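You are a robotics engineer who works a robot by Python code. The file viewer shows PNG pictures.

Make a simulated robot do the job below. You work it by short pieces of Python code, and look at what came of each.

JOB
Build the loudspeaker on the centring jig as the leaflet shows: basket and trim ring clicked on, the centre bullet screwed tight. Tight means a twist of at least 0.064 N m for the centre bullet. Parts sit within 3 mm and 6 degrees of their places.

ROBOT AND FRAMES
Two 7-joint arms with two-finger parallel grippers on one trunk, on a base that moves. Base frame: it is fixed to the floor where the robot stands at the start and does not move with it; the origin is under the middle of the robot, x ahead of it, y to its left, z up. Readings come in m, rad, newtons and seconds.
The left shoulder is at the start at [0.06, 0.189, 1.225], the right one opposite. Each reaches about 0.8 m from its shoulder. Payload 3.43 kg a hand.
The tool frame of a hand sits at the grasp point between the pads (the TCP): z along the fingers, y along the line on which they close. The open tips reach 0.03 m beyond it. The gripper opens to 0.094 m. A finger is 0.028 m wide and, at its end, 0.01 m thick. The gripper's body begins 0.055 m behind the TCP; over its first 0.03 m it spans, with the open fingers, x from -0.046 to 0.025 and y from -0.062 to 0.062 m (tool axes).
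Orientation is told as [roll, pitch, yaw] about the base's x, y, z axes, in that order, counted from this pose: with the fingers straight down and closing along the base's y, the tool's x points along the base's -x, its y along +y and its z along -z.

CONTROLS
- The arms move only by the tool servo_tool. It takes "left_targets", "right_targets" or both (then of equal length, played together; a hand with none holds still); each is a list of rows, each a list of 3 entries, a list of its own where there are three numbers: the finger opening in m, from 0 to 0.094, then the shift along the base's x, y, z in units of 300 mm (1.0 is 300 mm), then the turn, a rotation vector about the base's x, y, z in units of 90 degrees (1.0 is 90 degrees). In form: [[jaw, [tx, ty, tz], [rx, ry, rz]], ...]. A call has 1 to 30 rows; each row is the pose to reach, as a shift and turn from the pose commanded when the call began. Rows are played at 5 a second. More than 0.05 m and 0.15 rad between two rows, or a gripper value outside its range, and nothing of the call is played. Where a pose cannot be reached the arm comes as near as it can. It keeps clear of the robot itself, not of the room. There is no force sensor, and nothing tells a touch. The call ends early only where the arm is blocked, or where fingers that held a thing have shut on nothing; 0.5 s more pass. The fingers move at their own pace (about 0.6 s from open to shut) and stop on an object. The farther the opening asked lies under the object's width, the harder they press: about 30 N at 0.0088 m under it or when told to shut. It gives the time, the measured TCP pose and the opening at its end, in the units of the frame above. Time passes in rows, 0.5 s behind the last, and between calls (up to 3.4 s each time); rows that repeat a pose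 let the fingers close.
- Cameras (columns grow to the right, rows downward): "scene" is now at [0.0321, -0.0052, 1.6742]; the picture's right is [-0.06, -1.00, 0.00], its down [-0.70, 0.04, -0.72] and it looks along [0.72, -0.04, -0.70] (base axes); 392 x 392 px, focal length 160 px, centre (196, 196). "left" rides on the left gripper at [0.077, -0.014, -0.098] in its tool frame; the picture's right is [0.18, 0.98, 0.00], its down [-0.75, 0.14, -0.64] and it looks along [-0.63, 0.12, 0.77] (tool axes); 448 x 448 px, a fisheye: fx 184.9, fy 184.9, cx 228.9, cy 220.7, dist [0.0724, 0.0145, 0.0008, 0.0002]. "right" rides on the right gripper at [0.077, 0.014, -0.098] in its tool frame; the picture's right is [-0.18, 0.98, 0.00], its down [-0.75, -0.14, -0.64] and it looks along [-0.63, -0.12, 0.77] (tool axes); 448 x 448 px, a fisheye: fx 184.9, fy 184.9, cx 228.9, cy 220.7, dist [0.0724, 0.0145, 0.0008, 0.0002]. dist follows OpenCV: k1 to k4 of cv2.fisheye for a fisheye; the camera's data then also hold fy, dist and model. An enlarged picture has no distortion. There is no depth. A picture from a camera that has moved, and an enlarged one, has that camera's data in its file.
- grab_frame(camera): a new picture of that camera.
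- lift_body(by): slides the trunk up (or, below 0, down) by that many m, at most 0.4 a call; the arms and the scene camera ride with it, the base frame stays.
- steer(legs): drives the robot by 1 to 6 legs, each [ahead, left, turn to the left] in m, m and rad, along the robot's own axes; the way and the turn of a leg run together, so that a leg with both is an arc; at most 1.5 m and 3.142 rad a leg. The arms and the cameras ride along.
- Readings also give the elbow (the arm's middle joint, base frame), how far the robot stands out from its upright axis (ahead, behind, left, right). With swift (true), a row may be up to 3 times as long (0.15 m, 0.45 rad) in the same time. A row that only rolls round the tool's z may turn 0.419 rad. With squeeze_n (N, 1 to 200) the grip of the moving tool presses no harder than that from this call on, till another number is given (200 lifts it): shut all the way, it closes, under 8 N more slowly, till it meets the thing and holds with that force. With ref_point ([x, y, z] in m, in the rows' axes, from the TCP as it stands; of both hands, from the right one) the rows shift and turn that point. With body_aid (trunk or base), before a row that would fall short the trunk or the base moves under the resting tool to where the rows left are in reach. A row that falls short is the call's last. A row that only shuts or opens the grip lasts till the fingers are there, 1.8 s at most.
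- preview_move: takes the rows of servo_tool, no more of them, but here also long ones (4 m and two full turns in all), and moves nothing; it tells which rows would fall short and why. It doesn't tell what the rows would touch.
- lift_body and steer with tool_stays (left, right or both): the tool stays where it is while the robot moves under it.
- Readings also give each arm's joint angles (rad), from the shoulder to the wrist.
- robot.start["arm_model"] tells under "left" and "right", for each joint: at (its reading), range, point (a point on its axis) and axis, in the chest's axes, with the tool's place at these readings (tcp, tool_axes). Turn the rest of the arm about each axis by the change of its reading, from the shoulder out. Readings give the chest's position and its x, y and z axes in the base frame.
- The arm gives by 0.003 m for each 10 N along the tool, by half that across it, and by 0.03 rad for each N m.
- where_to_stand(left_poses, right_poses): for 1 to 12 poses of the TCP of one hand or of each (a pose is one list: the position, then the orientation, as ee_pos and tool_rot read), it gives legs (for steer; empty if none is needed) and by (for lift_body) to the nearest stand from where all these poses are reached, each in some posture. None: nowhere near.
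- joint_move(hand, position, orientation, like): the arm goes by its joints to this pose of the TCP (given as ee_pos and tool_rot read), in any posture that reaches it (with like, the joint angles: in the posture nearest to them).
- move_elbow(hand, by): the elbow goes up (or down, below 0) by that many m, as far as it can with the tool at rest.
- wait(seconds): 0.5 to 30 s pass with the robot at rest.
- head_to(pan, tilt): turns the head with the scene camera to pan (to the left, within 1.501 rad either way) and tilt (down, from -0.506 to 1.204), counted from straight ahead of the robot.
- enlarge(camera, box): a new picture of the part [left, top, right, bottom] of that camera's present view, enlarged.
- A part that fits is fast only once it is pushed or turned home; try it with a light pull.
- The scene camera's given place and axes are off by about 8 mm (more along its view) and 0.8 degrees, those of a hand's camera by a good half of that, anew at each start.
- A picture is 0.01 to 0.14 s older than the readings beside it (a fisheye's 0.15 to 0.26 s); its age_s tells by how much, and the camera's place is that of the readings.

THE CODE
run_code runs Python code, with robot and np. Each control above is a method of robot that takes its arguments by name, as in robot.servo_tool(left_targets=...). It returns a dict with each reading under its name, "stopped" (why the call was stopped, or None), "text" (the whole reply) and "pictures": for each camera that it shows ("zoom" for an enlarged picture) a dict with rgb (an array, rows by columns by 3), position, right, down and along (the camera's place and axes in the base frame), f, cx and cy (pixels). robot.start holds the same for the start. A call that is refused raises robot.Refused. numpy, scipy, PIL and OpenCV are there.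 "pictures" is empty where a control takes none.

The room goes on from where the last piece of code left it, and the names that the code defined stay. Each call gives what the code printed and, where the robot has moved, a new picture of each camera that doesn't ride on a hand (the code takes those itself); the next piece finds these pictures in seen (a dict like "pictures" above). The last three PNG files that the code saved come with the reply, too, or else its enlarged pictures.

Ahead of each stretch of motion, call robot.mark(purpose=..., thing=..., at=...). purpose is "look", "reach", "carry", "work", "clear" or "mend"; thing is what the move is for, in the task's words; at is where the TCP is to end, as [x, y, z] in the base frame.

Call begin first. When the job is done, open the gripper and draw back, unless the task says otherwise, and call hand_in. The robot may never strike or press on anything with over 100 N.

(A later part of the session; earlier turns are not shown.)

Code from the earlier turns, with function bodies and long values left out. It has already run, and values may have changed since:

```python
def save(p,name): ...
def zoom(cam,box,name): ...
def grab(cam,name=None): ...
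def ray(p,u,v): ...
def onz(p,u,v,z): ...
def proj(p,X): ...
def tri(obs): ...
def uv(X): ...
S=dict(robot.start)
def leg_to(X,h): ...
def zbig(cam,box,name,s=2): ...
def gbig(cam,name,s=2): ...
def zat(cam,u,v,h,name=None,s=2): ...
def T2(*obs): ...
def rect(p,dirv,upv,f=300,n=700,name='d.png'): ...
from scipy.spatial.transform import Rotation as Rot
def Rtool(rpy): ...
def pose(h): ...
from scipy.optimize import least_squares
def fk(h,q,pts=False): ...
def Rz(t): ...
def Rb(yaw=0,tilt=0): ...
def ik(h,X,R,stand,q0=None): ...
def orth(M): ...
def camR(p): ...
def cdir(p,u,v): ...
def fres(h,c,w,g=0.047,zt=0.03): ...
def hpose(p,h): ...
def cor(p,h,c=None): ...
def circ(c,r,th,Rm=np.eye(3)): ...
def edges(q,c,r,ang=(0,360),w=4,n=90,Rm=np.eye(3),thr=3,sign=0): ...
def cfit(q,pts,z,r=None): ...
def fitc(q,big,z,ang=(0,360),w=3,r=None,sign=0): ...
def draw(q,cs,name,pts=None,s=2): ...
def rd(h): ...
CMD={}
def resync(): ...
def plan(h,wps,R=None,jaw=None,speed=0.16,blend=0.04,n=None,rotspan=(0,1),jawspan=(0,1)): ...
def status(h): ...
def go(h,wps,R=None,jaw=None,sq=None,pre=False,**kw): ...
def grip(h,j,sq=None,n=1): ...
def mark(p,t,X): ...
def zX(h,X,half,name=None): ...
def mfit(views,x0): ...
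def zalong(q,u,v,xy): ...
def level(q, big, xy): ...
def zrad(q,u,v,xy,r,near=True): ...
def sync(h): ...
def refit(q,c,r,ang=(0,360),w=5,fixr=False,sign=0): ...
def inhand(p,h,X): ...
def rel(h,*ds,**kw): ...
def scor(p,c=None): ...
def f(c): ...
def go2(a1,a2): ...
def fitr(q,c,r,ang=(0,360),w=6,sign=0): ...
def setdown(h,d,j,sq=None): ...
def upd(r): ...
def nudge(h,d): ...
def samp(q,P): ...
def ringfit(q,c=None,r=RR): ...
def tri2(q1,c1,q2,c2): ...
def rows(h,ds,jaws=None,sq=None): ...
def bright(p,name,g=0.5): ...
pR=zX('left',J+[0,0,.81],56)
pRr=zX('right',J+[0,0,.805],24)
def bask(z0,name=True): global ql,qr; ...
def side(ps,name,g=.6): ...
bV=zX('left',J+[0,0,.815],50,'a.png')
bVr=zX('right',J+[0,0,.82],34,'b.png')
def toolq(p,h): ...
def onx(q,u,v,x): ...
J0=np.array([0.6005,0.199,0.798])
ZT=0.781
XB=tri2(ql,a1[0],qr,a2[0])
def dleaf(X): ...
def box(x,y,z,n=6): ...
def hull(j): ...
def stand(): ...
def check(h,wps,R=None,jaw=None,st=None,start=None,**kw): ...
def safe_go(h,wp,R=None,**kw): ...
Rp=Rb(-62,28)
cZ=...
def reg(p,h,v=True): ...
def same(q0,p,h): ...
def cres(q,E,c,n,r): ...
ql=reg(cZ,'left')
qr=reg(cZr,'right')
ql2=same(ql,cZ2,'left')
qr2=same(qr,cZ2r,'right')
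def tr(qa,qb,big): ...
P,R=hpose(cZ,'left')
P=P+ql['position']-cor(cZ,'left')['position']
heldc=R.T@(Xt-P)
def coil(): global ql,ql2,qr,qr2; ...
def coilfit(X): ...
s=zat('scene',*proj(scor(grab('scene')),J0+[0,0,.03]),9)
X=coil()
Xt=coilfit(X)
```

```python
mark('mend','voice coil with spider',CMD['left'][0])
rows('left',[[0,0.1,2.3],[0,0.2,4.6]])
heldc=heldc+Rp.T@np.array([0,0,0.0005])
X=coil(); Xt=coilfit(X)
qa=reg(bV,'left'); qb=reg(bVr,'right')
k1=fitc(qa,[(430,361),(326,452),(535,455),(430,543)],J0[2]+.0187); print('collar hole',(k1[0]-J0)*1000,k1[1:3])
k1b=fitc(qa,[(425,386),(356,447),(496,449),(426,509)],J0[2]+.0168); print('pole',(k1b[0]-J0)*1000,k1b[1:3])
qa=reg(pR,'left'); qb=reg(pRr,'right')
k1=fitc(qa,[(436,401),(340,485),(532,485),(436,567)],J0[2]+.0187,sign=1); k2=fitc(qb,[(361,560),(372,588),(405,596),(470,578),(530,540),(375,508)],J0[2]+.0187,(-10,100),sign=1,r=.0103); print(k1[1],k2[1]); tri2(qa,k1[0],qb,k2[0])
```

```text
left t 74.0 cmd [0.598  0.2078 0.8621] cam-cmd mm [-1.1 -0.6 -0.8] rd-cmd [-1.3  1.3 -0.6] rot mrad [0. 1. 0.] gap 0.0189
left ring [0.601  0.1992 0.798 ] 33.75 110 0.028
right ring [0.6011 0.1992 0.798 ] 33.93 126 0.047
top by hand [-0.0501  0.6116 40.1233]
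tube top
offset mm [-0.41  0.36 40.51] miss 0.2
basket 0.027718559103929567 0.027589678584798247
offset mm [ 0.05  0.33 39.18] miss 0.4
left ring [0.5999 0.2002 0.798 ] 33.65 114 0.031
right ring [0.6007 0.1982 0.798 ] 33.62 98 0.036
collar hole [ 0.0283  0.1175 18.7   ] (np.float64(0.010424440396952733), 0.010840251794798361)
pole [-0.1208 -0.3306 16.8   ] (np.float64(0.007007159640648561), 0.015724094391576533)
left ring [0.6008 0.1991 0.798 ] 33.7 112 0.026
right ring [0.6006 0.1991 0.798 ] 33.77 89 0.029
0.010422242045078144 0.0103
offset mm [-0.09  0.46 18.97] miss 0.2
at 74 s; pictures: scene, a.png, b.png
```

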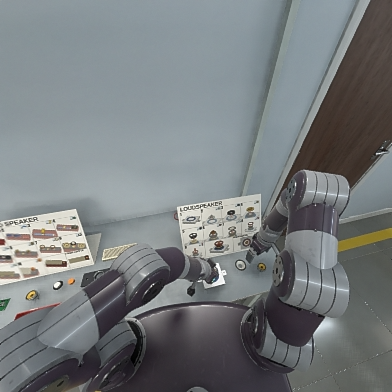

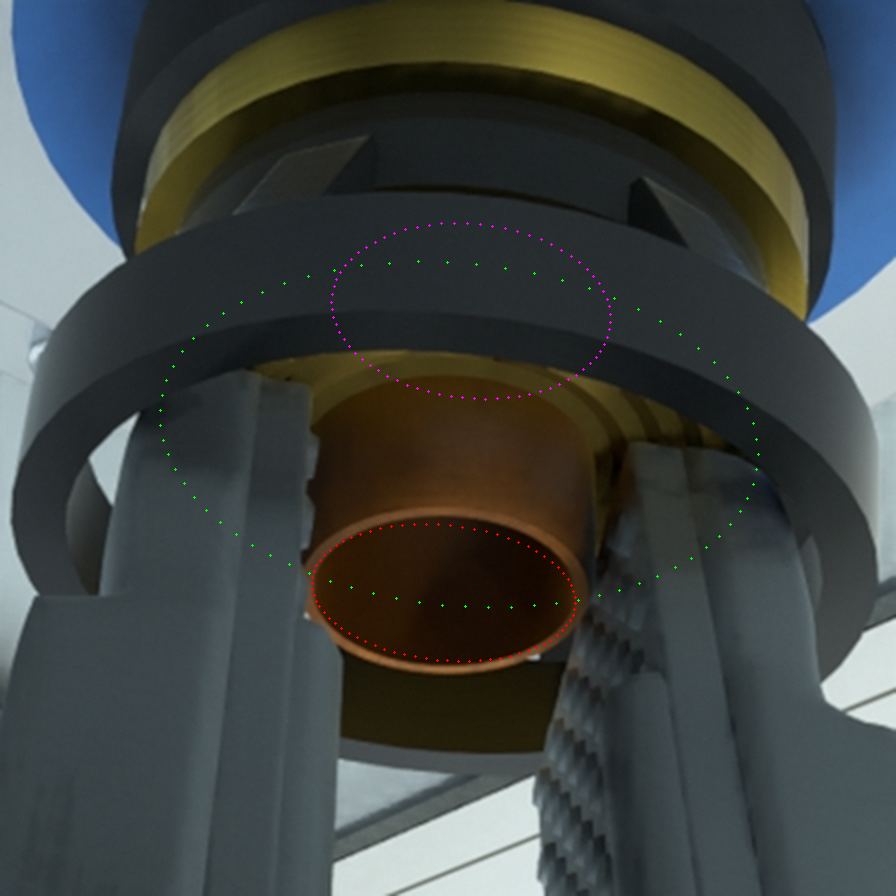

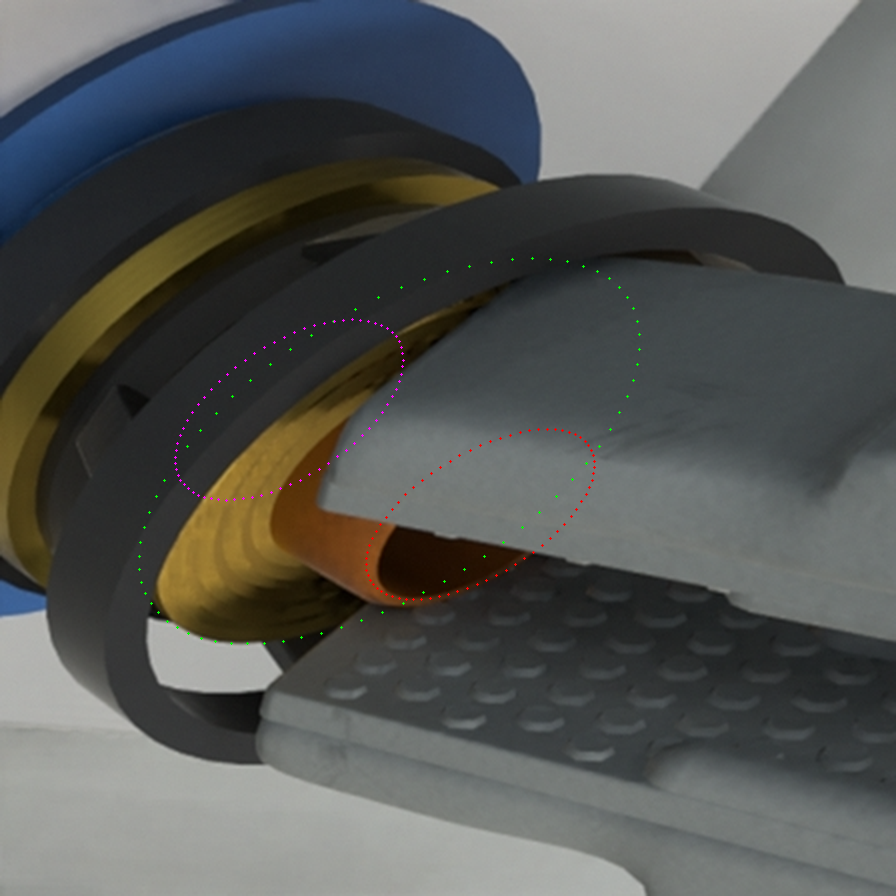

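```python
def nrm(x): return Rot.from_rotvec([x[0],x[1],0]).as_matrix()
def posefit(items,X,t=(0,0),ws=(7,3,2)):
    # items: (camera, depth below top, radius, arcs, sign)
    x=np.r_[X,t,np.ones(len(items))]
    for w in ws:
        Rm=nrm(x[3:5]); Es=[np.vstack([edges(q,x[:3]-Rm[:,2]*d,r*x[5+i],a_,w,Rm=Rm,sign=sg,thr=1.5,n=60).reshape(-1,2) for a_ in arcs]) for i,(q,d,r,arcs,sg) in enumerate(items)]
        def f(x):
            n=nrm(x[3:5])[:,2]; return np.r_[np.concatenate([cres(it[0],E,x[:3]-n*it[1],n,it[2]*x[5+i]) for i,(it,E) in enumerate(zip(items,Es))]),(x[5:]-1)*20]
        s=least_squares(f,x,loss='soft_l1',f_scale=0.05,x_scale=[.001]*3+[.03]*(len(x)-3)); x=s.x
    n=nrm(x[3:5])[:,2]; print('top',((x[:3]-J0)*1000).round(2),'lean deg',np.degrees(n[:2]).round(2),'scale',x[5:].round(3),'res',np.median(np.abs(s.fun)).round(3)); return x[:3],nrm(x[3:5]),x[3:5]
def coilpose(X,t=(0,0)):
    Xt,Rm,t=posefit([(ql2,0,.0085,[(0,180),(180,360)],1),(qr2,0,.0085,[(-50,50)],1),(qr2,.0098,.0196,[(-20,35)],-1)],X,t)
    n=Rm[:,2]; print('bottom',((Xt-n*.0215-J0)*1000).round(2))
    cs=[(Xt,.0085,Rm),(Xt-n*.0098,.0196,Rm),(Xt-n*.0098,.0095,Rm)]; draw(ql2,cs,'a.png');draw(qr2,cs,'b.png'); return Xt,Rm,t
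Xt,Rm,tl=coilpose(Xt)
```

```text
top [-0.26  0.92 40.22] lean deg [0.39 5.51] scale [0.984 1.003 0.996] res 0.01
bottom [-0.4  -1.15 18.82]
at 74 s; pictures: a.png, b.png
```

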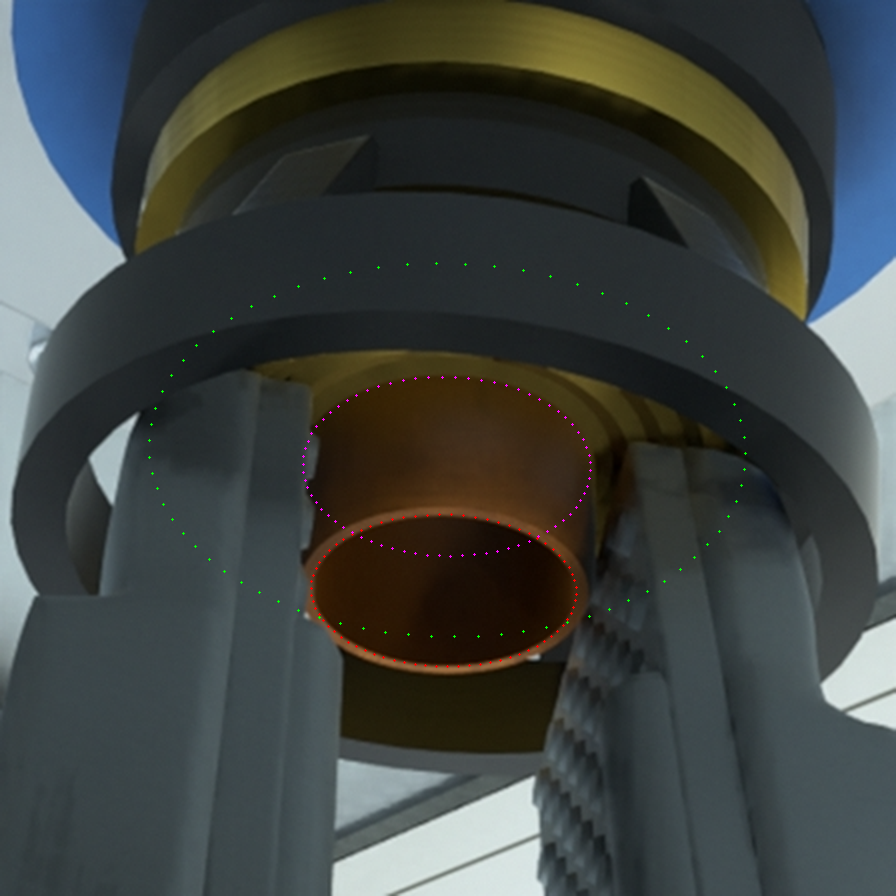

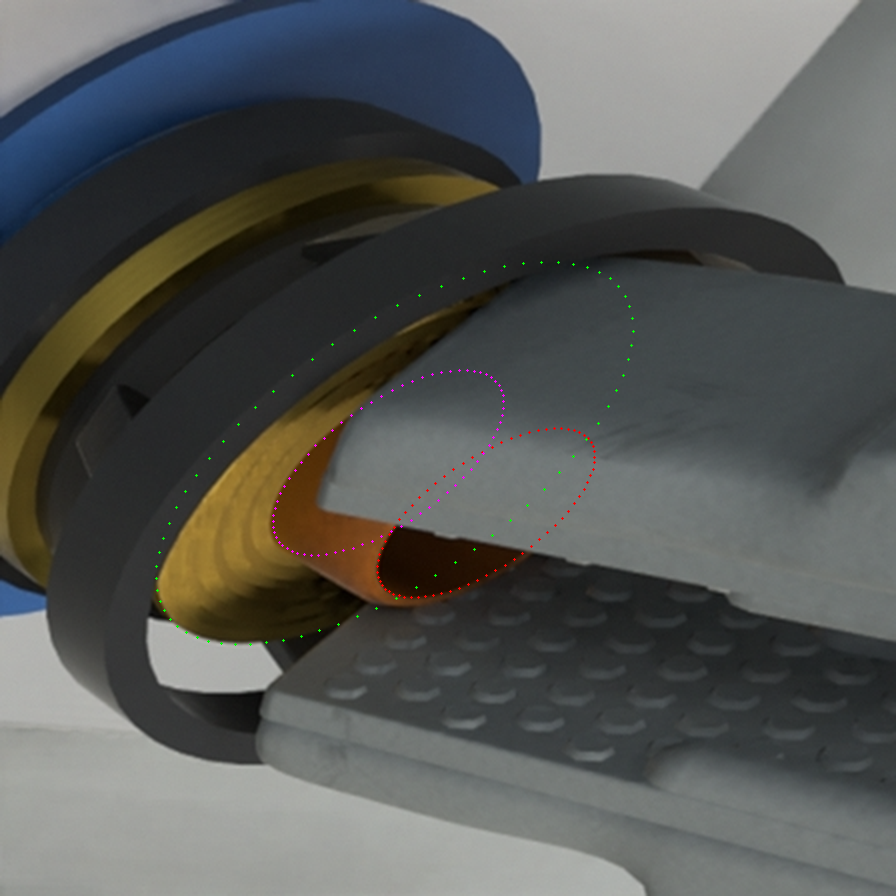

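```python
def about(h,pt,Rn,d):
    P,R=CMD[h]; return P+R@pt-Rn@pt+np.array(d)/1000
Rn=Rb(-62,23.5); T=about('left',heldc,Rn,[0.1,-0.6,12.5])
if safe_go('left',[T],Rn,n=5,rotspan=(0.25,1)):
    print(S['left_joint angles']); X=coil()
    def coilpose2(X,t=(0,0)):
        Xt,Rm,t=posefit([(ql2,0,.0084,[(0,180),(180,360)],1),(qr2,0,.0085,[(-50,50)],1),(qr2,.0106,.0196,[(195,320)],-1),(ql2,.0106,.0196,[(65,175)],-1),(qr2,.0218,.0095,[(215,310)],-1),(ql2,.0218,.0095,[(85,155)],-1)],X,t,ws=(6,3,2))
        n=Rm[:,2]; print('bottom',((Xt-n*.0218-J0)*1000).round(2))
        cs=[(Xt,.0085,Rm),(Xt-n*.0106,.0196,Rm),(Xt-n*.0218,.0095,Rm)]; draw(ql2,cs,'a.png');draw(qr2,cs,'b.png'); return Xt,Rm,t
    Xt,Rm,tl=coilpose2(X)
```

```text
rows 5 hand-leaf 0.078 arm-leaf 0.147 hand umax 0.667 arm umax 0.626 ikerr 0.0000
every row is in reach
left t 75.4 cmd [0.5989 0.2056 0.8752] cam-cmd mm [-2.5 -0.2  1.2] rd-cmd [-1.8  1.7  0.9] rot mrad [-5. -2.  3.] gap 0.0189
[-0.836, -0.051, 1.367, 1.461, 2.606, 0.061, -2.674]
left ring [0.5999 0.1981 0.798 ] 33.91 116 0.026
right ring [0.6006 0.1998 0.798 ] 33.96 126 0.037
top by hand [ 0.0949  1.0949 54.1075]
top [ 0.01  1.17 53.98] lean deg [1.97 1.98] scale [0.994 1.003 1.015 1.01  1.027 0.964] res 0.027
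bottom [-0.74  0.41 32.2 ]
at 75 s; pictures: scene, a.png, b.png
```

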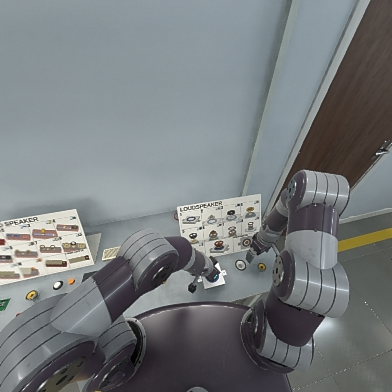

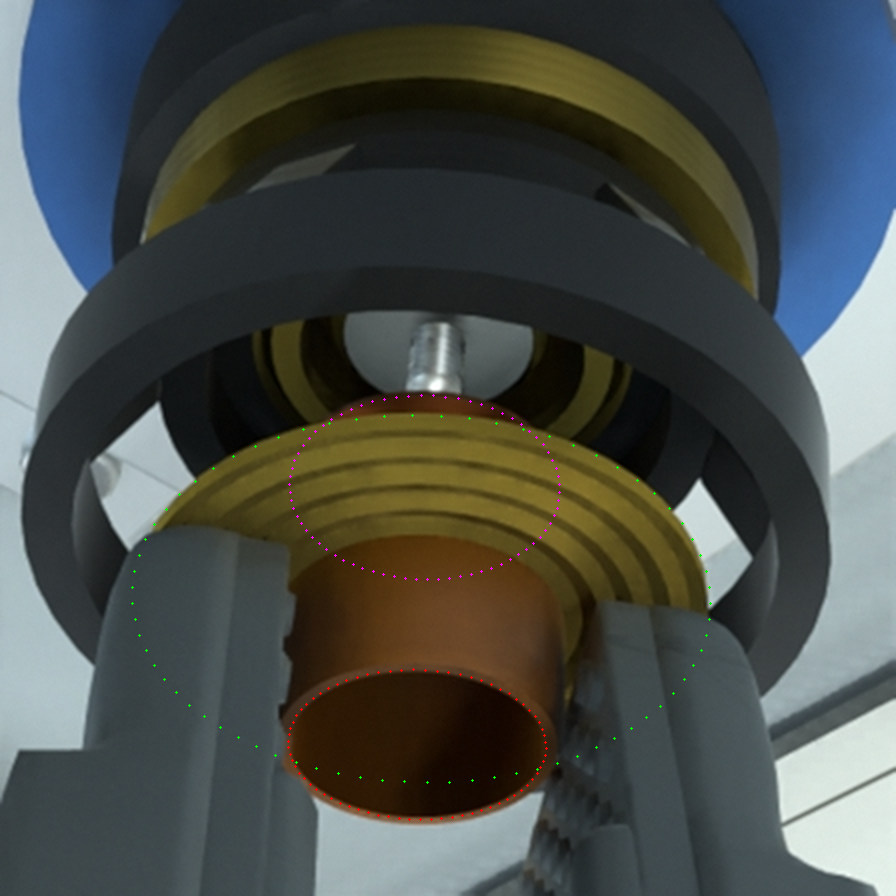

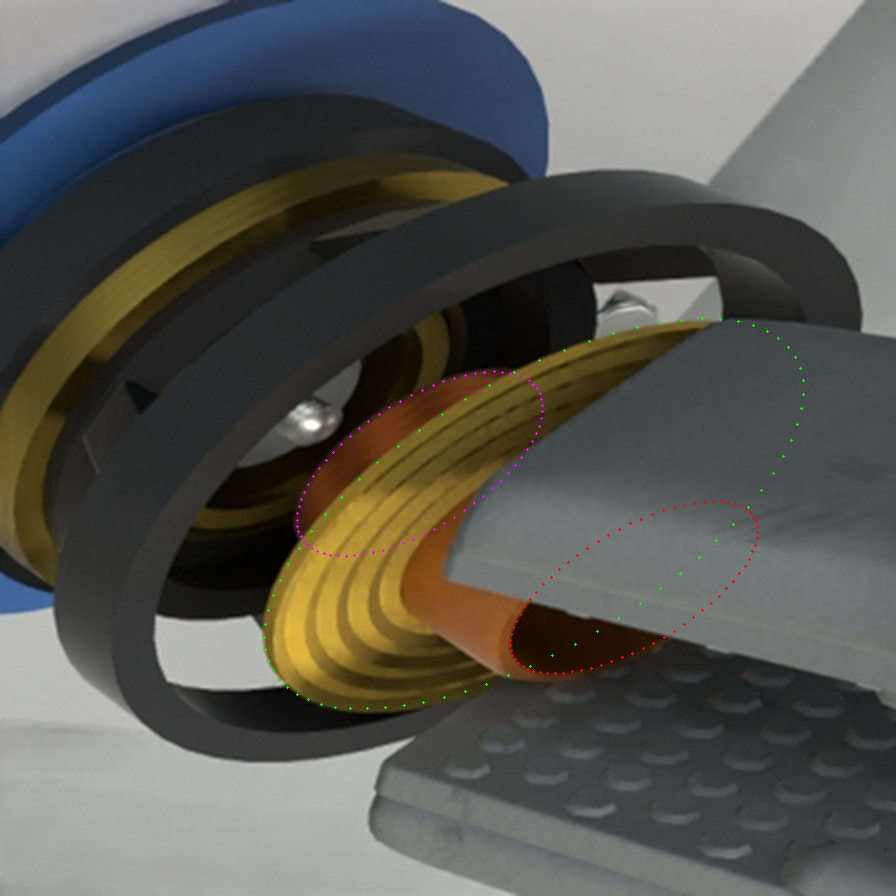

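```python
L=grab('left'); P,R=hpose(L,'left'); P=P+ql['position']-cor(L,'left')['position']
heldc=R.T@(Xt-P); nb=R.T@Rm[:,2]; heldb=heldc-nb*.0218
Rn=Rz(np.radians(-8))@Rot.from_rotvec([-tl[0]*.9,-tl[1]*.9,0]).as_matrix()@CMD['left'][1]
T=about('left',heldb,Rn,[0.7,0.1,-11.5])
if safe_go('left',[T],Rn,n=6,rotspan=(0,0.8)):
    print(S['left_joint angles']); X=coil(); Xt,Rm,tl=coilpose(X)
```

```text
rows 6 hand-leaf 0.078 arm-leaf 0.143 hand umax 0.667 arm umax 0.628 ikerr 0.0000
every row is in reach
left t 76.9 cmd [0.5989 0.2047 0.8638] cam-cmd mm [-1.7 -1.   0.5] rd-cmd [-0.2  0.2  0.6] rot mrad [ 1.  6. -2.] gap 0.0189
[-0.824, 0.021, 1.312, 1.468, 2.353, 0.075, -2.58]
left ring [0.5992 0.2003 0.798 ] 33.36 117 0.027
right ring [0.6007 0.1989 0.798 ] 33.9 126 0.046
top by hand [ 0.4727 -1.1731 43.2993]
top [ 0.02 -0.39 43.96] lean deg [ 0.63 -0.1 ] scale [0.974 1.027 1.075] res 0.018
bottom [-0.22 -0.35 22.46]
at 77 s; pictures: scene, a.png, b.png
```

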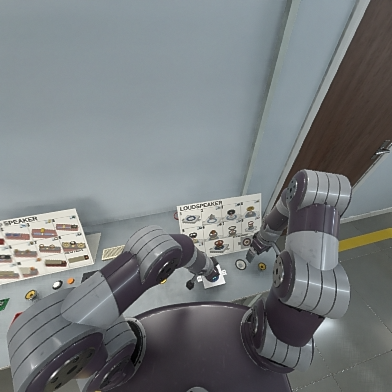

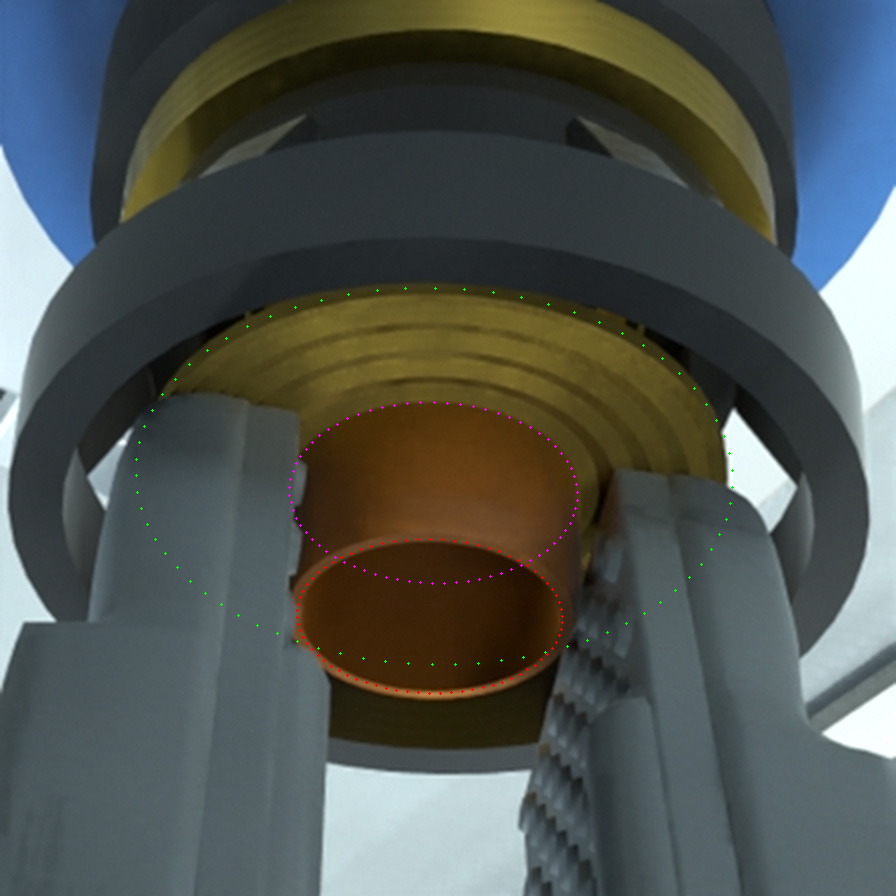

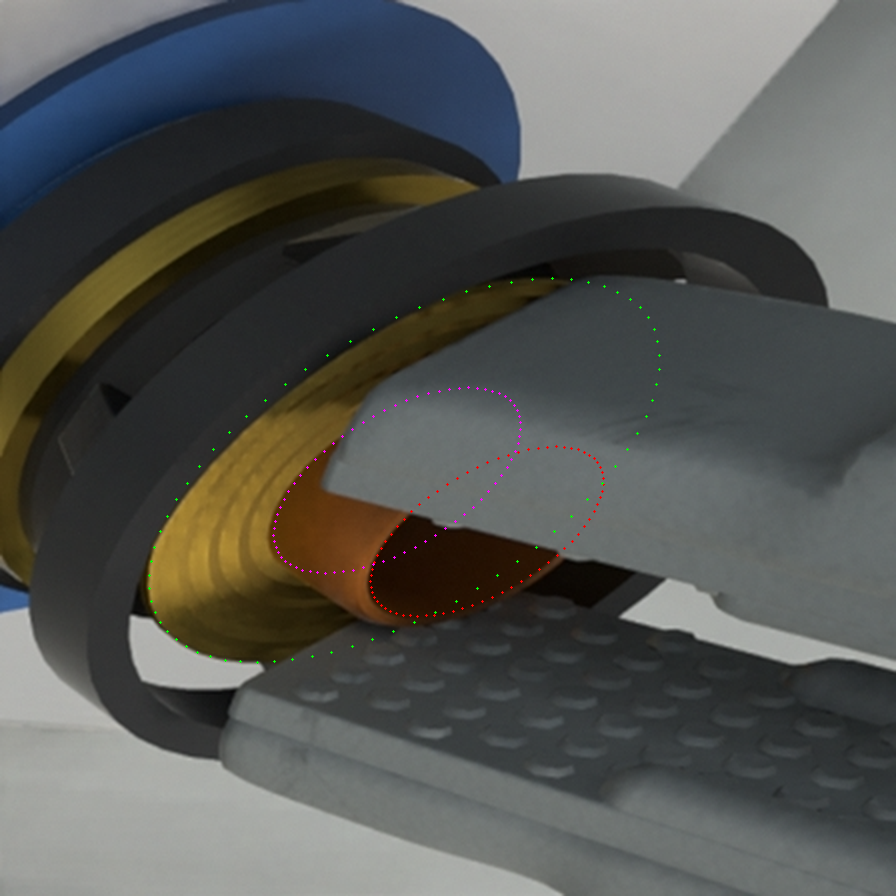

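```python
Kl=fitc(ql2,[(9,490),(30,580),(430,773),(330,766),(867,500),(845,590),(430,237),(200,287),(660,283)],XB[2],[(-165,-135),(-80,-60),(0,25)],sign=1)
Kli=cfit(ql2,np.array([(63,490),(85,577),(430,749),(813,500),(795,572),(430,280),(180,365),(680,355)])/2,XB[2])
Kr=cfit(qr2,np.array([(129,645),(150,705),(215,731),(660,250),(740,272),(400,335),(200,505)])/2,XB[2])
print((Kl[0]-J0)*1000,Kl[1],(Kli[0]-J0)*1000,Kli[1],(Kr[0]-J0)*1000,Kr[1]); Xk=tri2(ql2,Kl[0],qr2,Kr[0])
Xt,Rm,tl=posefit([(ql2,0,.0084,[(0,180),(180,360)],1),(qr2,0,.0085,[(-50,60)],1),(qr2,.0102,.0196,[(-55,10),(195,215)],-1),(ql2,.0098,.0095,[(75,145)],0),(qr2,.0098,.0095,[(-65,-20)],0),(ql2,.0102,.0196,[(35,65),(145,165)],-1)],Xt,(0,0),ws=(3,2))
print((Xt-Rm[:,2]*.0218-J0)*1000)
```

```text
[-0.011   0.1374 38.7674] 0.027631862591489444 [ 0.1555 -0.1018 38.7674] 0.023782354828841237 [ 1.5395  2.1449 38.7674] 0.0250954716733052
offset mm [ 0.41  0.66 39.52] miss 1.6
top [ 0.01 -0.42 43.94] lean deg [0.53 0.46] scale [0.979 1.028 0.989 1.007 1.039 1.009] res 0.034
[-0.1934 -0.5943 22.142 ]
at 77 s; pictures: none, as the robot has not moved
```

```python
mark('carry','voice coil with spider',CMD['left'][0]-[0,0,.006])
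rows('left',[[0.2,0.7,-0.5],[0.2,0.85,-1.8],[0.2,0.85,-3.4],[0.2,0.85,-4.8],[0.2,0.85,-5.8]])
X=coil(); Xt,Rm,tl=coilpose(X)
```

```text
left t 78.4 cmd [0.5991 0.2056 0.858 ] cam-cmd mm [-0.7 -1.9  1.9] rd-cmd [-1.  -0.1  2.4] rot mrad [-2.  5. -1.] gap 0.0189
left ring [0.6009 0.1991 0.798 ] 33.59 119 0.022
right ring [0.6008 0.1991 0.798 ] 33.92 126 0.038
top by hand [ 0.3078 -0.5953 38.3006]
top [ 0.29 -0.3  38.74] lean deg [-0.91  0.1 ] scale [1.    0.985 1.   ] res 0.049
bottom [ 0.64 -0.33 17.24]
at 78 s; pictures: scene, a.png, b.png
```

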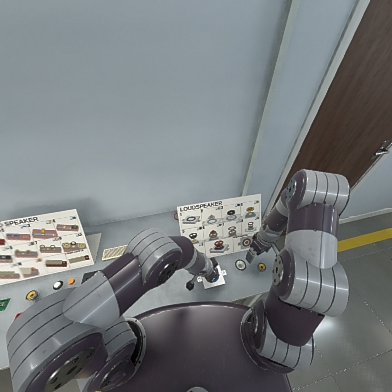

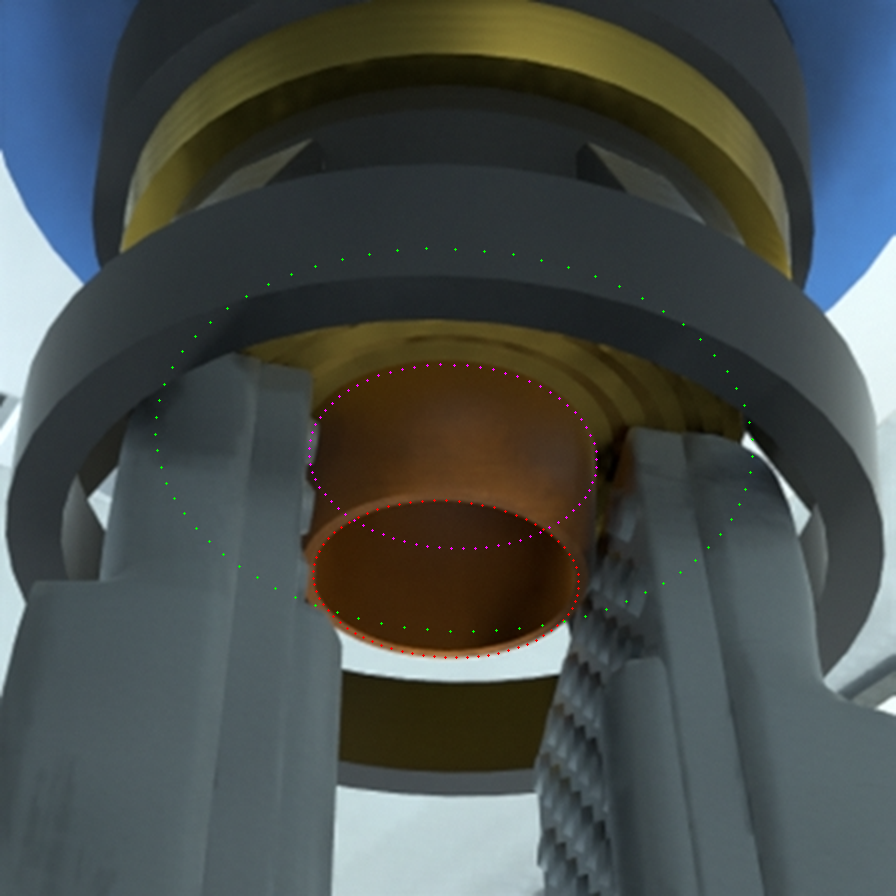

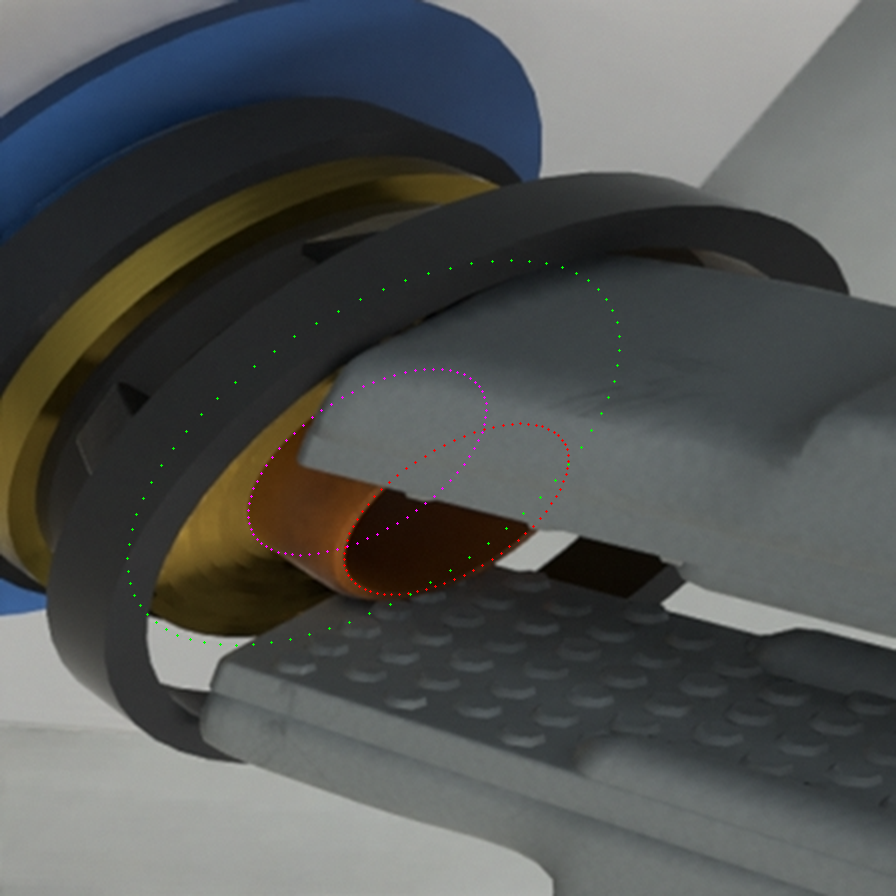

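```python
mark('clear','voice coil with spider',CMD['left'][0]+[0,0,.05])
setdown('left',[-0.2,0.4,0],0.0222)
X=coil(); print(S['left_joint angles'])
cs=[(J0+[0,0,.0345],.0085),(J0+[0,0,.0247],.0196)]; draw(ql2,cs,'a.png');draw(qr2,cs,'b.png')
kA=zX('right',[.62,.046,.79],28,'c.png')
```

```text
left t 79.1 cmd [0.5989 0.206  0.858 ] cam-cmd mm [-0.4 -1.9  1.7] rd-cmd [-0.3 -0.5  1.9] rot mrad [-7.  6. -0.] gap 0.0208
left ring [0.6009 0.1985 0.798 ] 33.72 118 0.021
right ring [0.6007 0.1991 0.798 ] 33.91 126 0.042
top by hand [ 0.5899  0.0804 37.8049]
[-0.817, 0.014, 1.379, 1.408, 2.36, 0.087, -2.59]
at 79 s; pictures: scene, a.png, b.png, c.png
```

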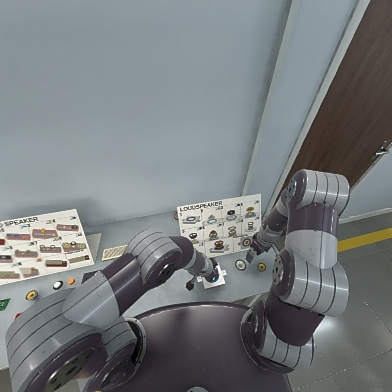

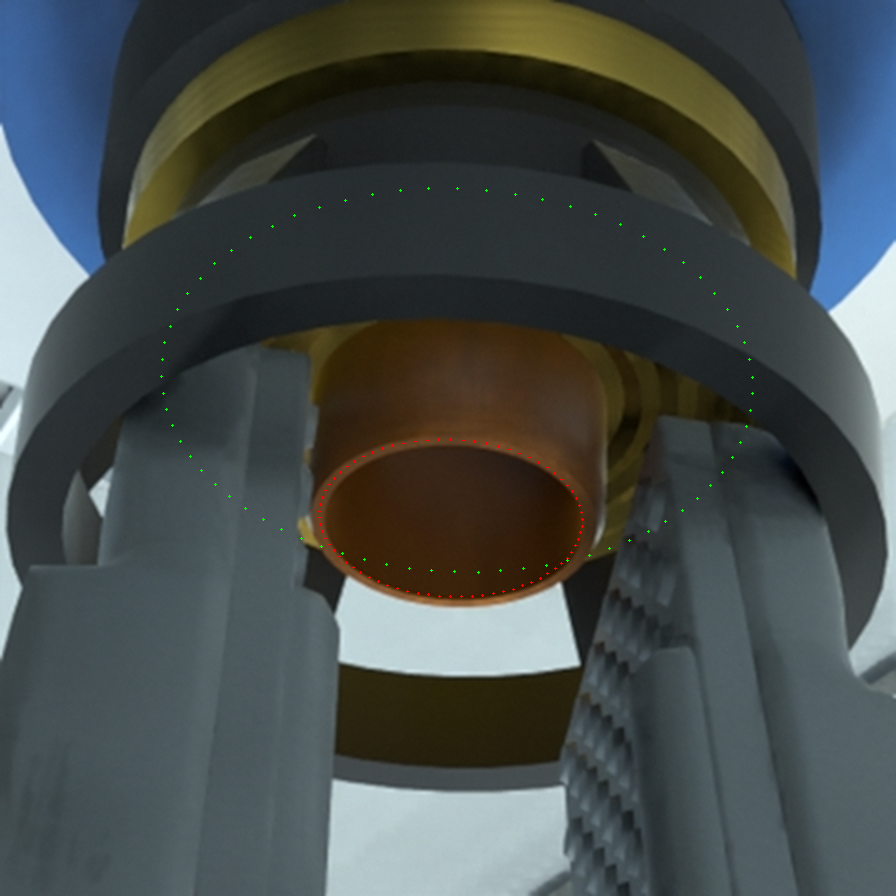

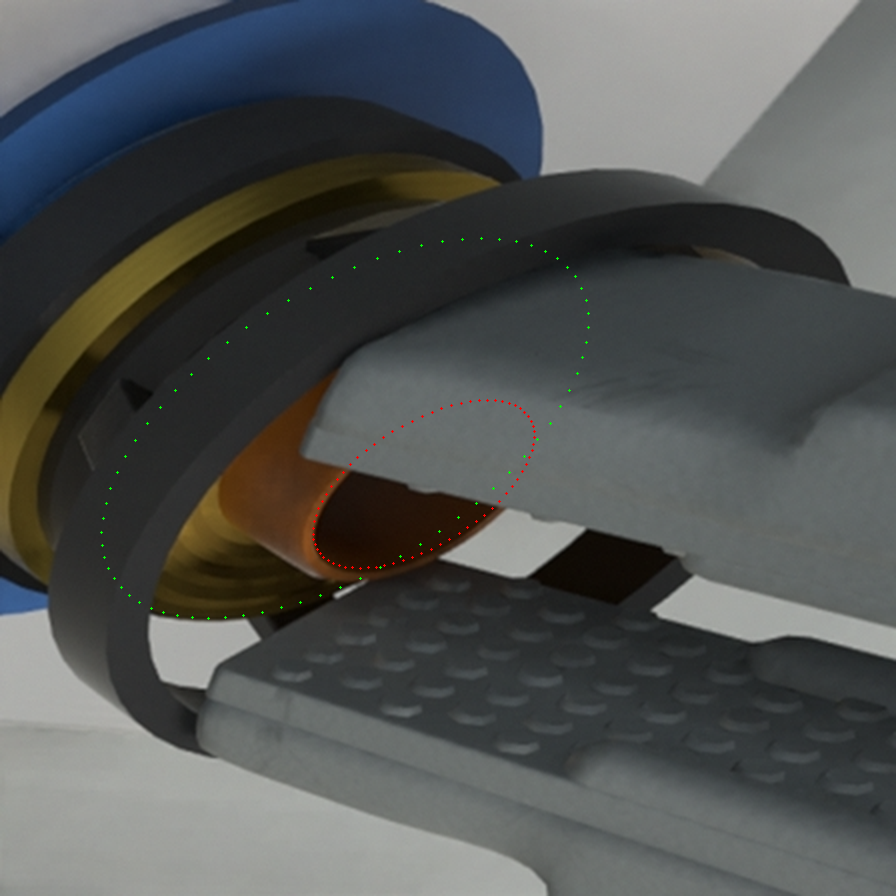

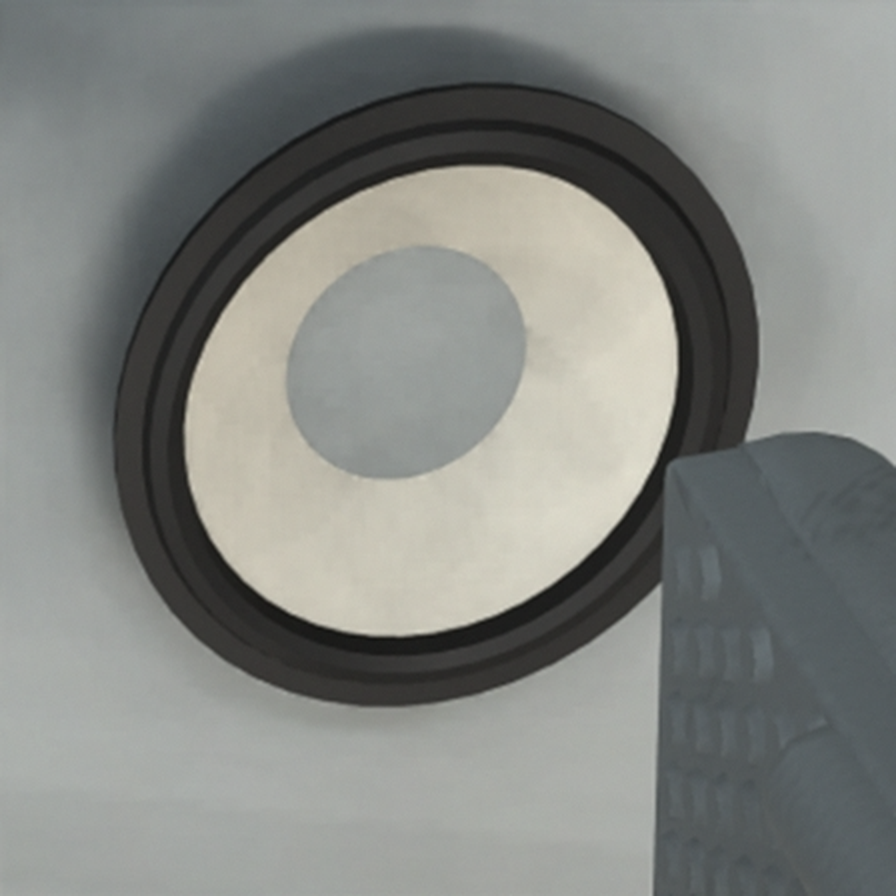

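```python
rows('left',[[0,0.2,2],[0,0.4,5],[0,0.8,9]])
X=coil()
cs=[(J0+[0,0,.0348],.0085),(J0+[0,0,.025],.0196),(XB,.0277)]; draw(ql2,cs,'a.png');draw(qr2,cs,'b.png')
q=cor(kA,'right')
k0=fitc(q,[(425,245),(287,390),(388,479),(527,345)],ZT+.0005); print('cone hole',k0[:3])
print('rim',level(q,[(490,87),(116,445),(390,706),(759,350),(235,195),(200,640),(560,660),(680,160)],k0[0]),'paper',level(q,[(490,165),(184,430),(390,637),(678,360)],k0[0]),'roll',level(q,[(490,131),(152,440),(390,674),(724,360)],k0[0]))
qz=reg(cZ,'left'); kz=cfit(qz,np.array([(60,660),(130,773),(20,740),(180,697),(5,676),(180,765)])/2,ZT+.012); print(kz)
```

```text
left t 80.2 cmd [0.5989 0.2068 0.867 ] cam-cmd mm [-2.1 -0.6 -0.7] rd-cmd [-2.2  0.5 -2.5] rot mrad [-3.  6. -0.] gap 0.0221
left ring [0.6001 0.1997 0.798 ] 33.69 121 0.028
right ring [0.6007 0.1991 0.798 ] 33.91 127 0.049
top by hand [-0.3338  1.1343 44.4253]
cone hole (array([0.6137, 0.0451, 0.7815]), np.float64(0.010602459199265196), 0.015384646483591717)
rim (array([0.794 , 0.0271]), array([ 0.11,  0.04, -0.05,  0.04, -0.14,  0.01, -0.01, -0.01])) paper (array([0.7923, 0.0209]), array([-0.13,  0.17, -0.01, -0.03])) roll (array([0.794, 0.024]), array([-0.12,  0.05, -0.2 ,  0.27]))
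left ring [0.6005 0.1985 0.798 ] 33.74 121 0.029
(array([0.6145, 0.045 , 0.793 ]), np.float64(0.02747616403138149), 0.46466057954850853)
at 80 s; pictures: scene, a.png, b.png
```

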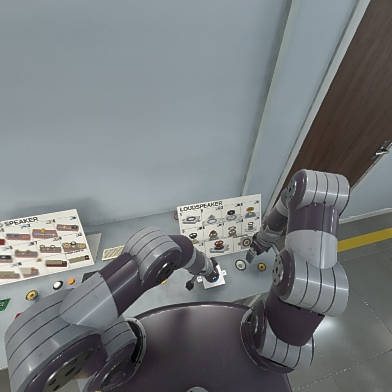

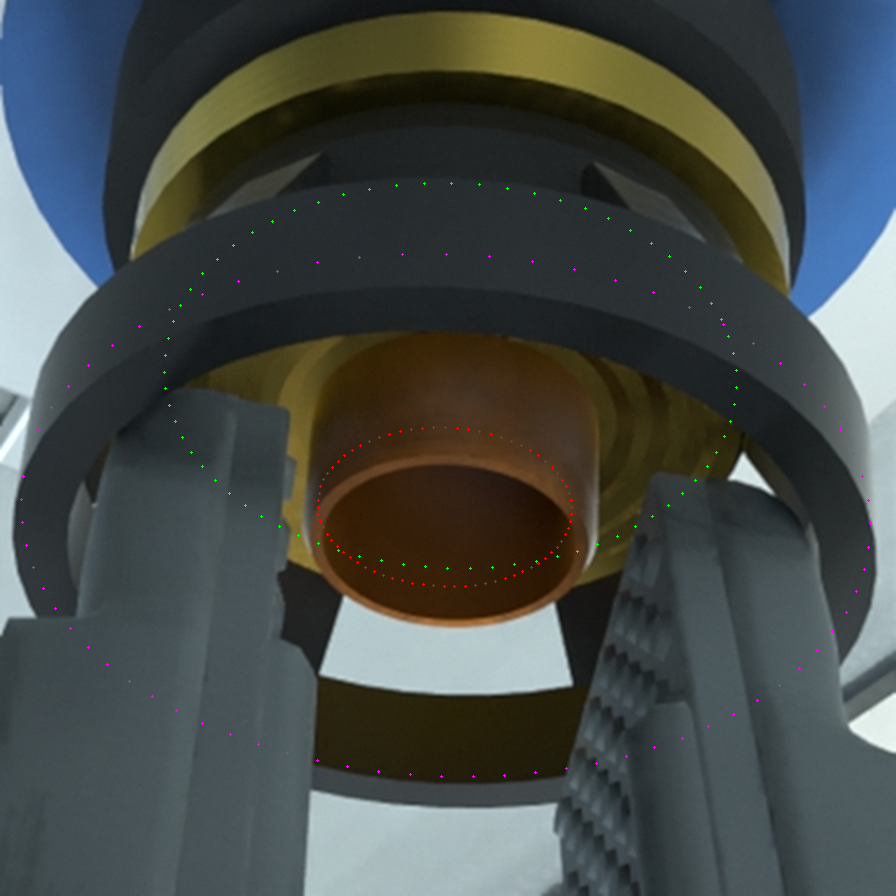

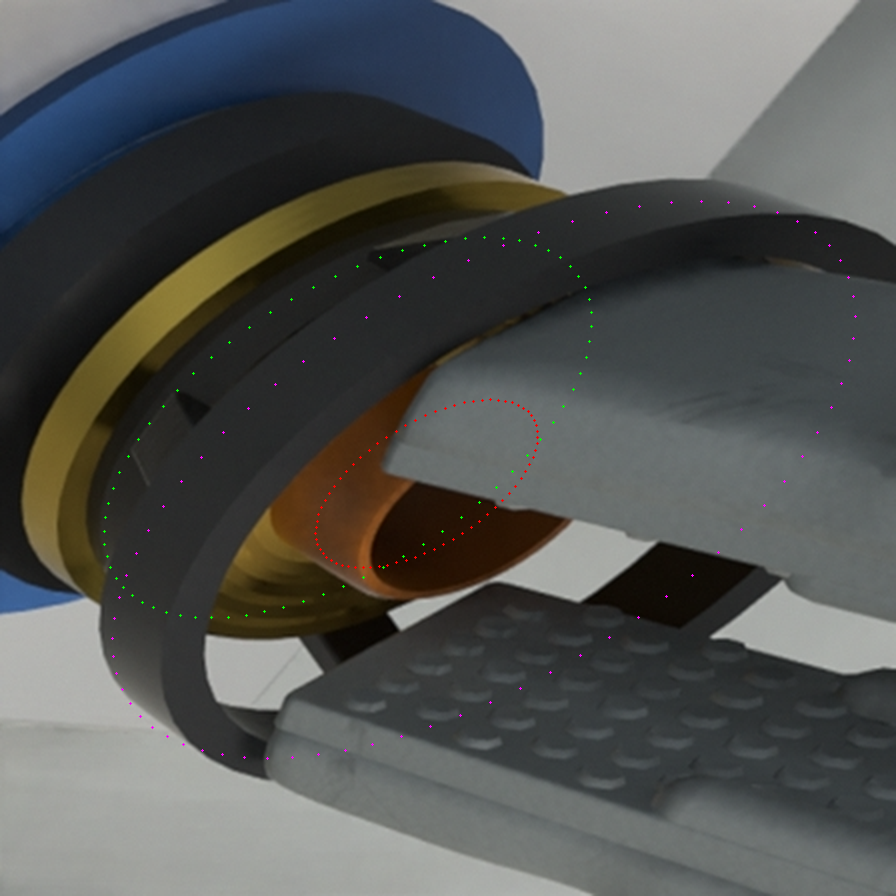

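```python
A1=fitc(ql2,[(450,464),(325,540),(452,621),(578,548)],J0[2]+.038,sign=1); A2=fitc(qr2,[(369,560),(385,586),(430,591),(500,567),(560,521),(395,503)],J0[2]+.038,(-55,60),sign=1,r=.0085)
Xc=tri2(ql2,A1[0],qr2,A2[0])
def stack(Xc):
    X,Rm,t=posefit([(ql2,.004,.0084,[(0,180),(180,360)],1),(qr2,.004,.0085,[(-50,50)],1),(ql2,0,.0277,[(-165,-140),(-78,-62),(0,22)],1),(qr2,.0264,.0229,[(190,320)],-1),(ql2,.0264,.0229,[(60,160)],-1)],Xc+[0,0,.004],ws=(6,3,2))
    n=Rm[:,2]; print('plate bottom',((X-n*.0264-J0)*1000).round(2))
    cs=[(X-n*.004,.0085,Rm),(X-n*.0264,.0229,Rm),(X,.0277,Rm)]; draw(ql,cs,'a.png');draw(qr,cs,'b.png'); return X,Rm
Xs,Rs=stack(Xc)
```

```text
offset mm [-0.1   1.8  39.29] miss 1.0
top [-0.77  1.8  43.19] lean deg [-0.59 -1.51] scale [0.997 1.084 0.997 1.04  1.015] res 0.061
plate bottom [-0.5  2.5 16.8]
at 80 s; pictures: a.png, b.png
```

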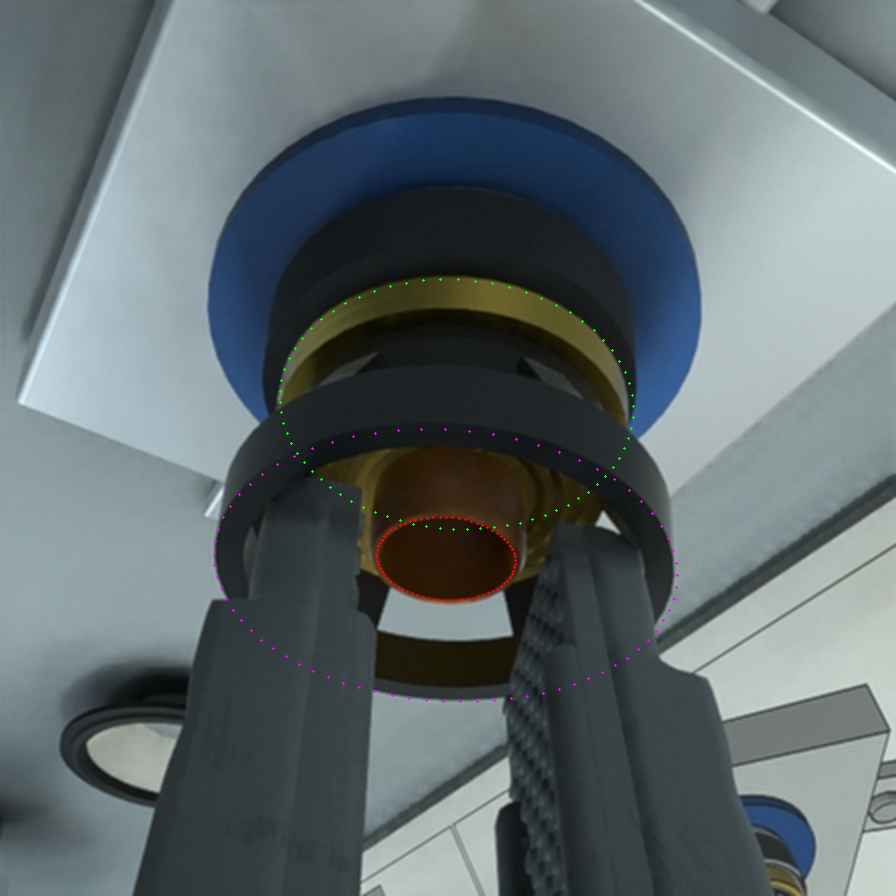

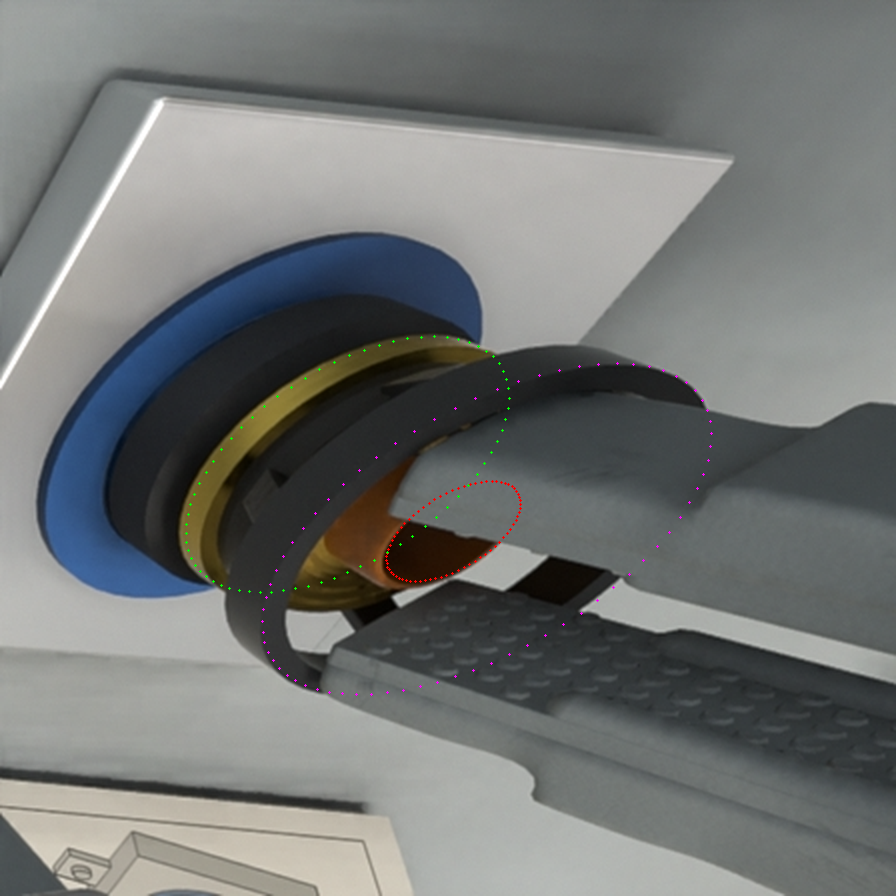

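```python
mark('mend','basket with top plate',CMD['left'][0]-[0,0,.007])
rows('left',[[0.15,-0.8,-0.5],[0.25,-1.5,-1.2],[0.25,-1.6,-2.2]])
Xp=X.copy(); X=coil(); Xs,Rs=stack(Xs-[0,0,.004]+(X-Xp))
```

```text
left t 81.0 cmd [0.5992 0.2052 0.8648] cam-cmd mm [-1.5 -1.   1. ] rd-cmd [ 0.4 -0.1  2.3] rot mrad [-3.  6. -1.] gap 0.0221
left ring [0.6013 0.1982 0.798 ] 33.7 118 0.027
right ring [0.6007 0.199  0.798 ] 33.9 126 0.047
top by hand [-0.7058  0.5525 43.9324]
top [-1.52  0.7  41.83] lean deg [-3.32 -4.09] scale [1.022 0.999 0.986 0.998 0.971] res 0.05
plate bottom [ 0.01  2.58 15.55]
at 81 s; pictures: scene, a.png, b.png
```

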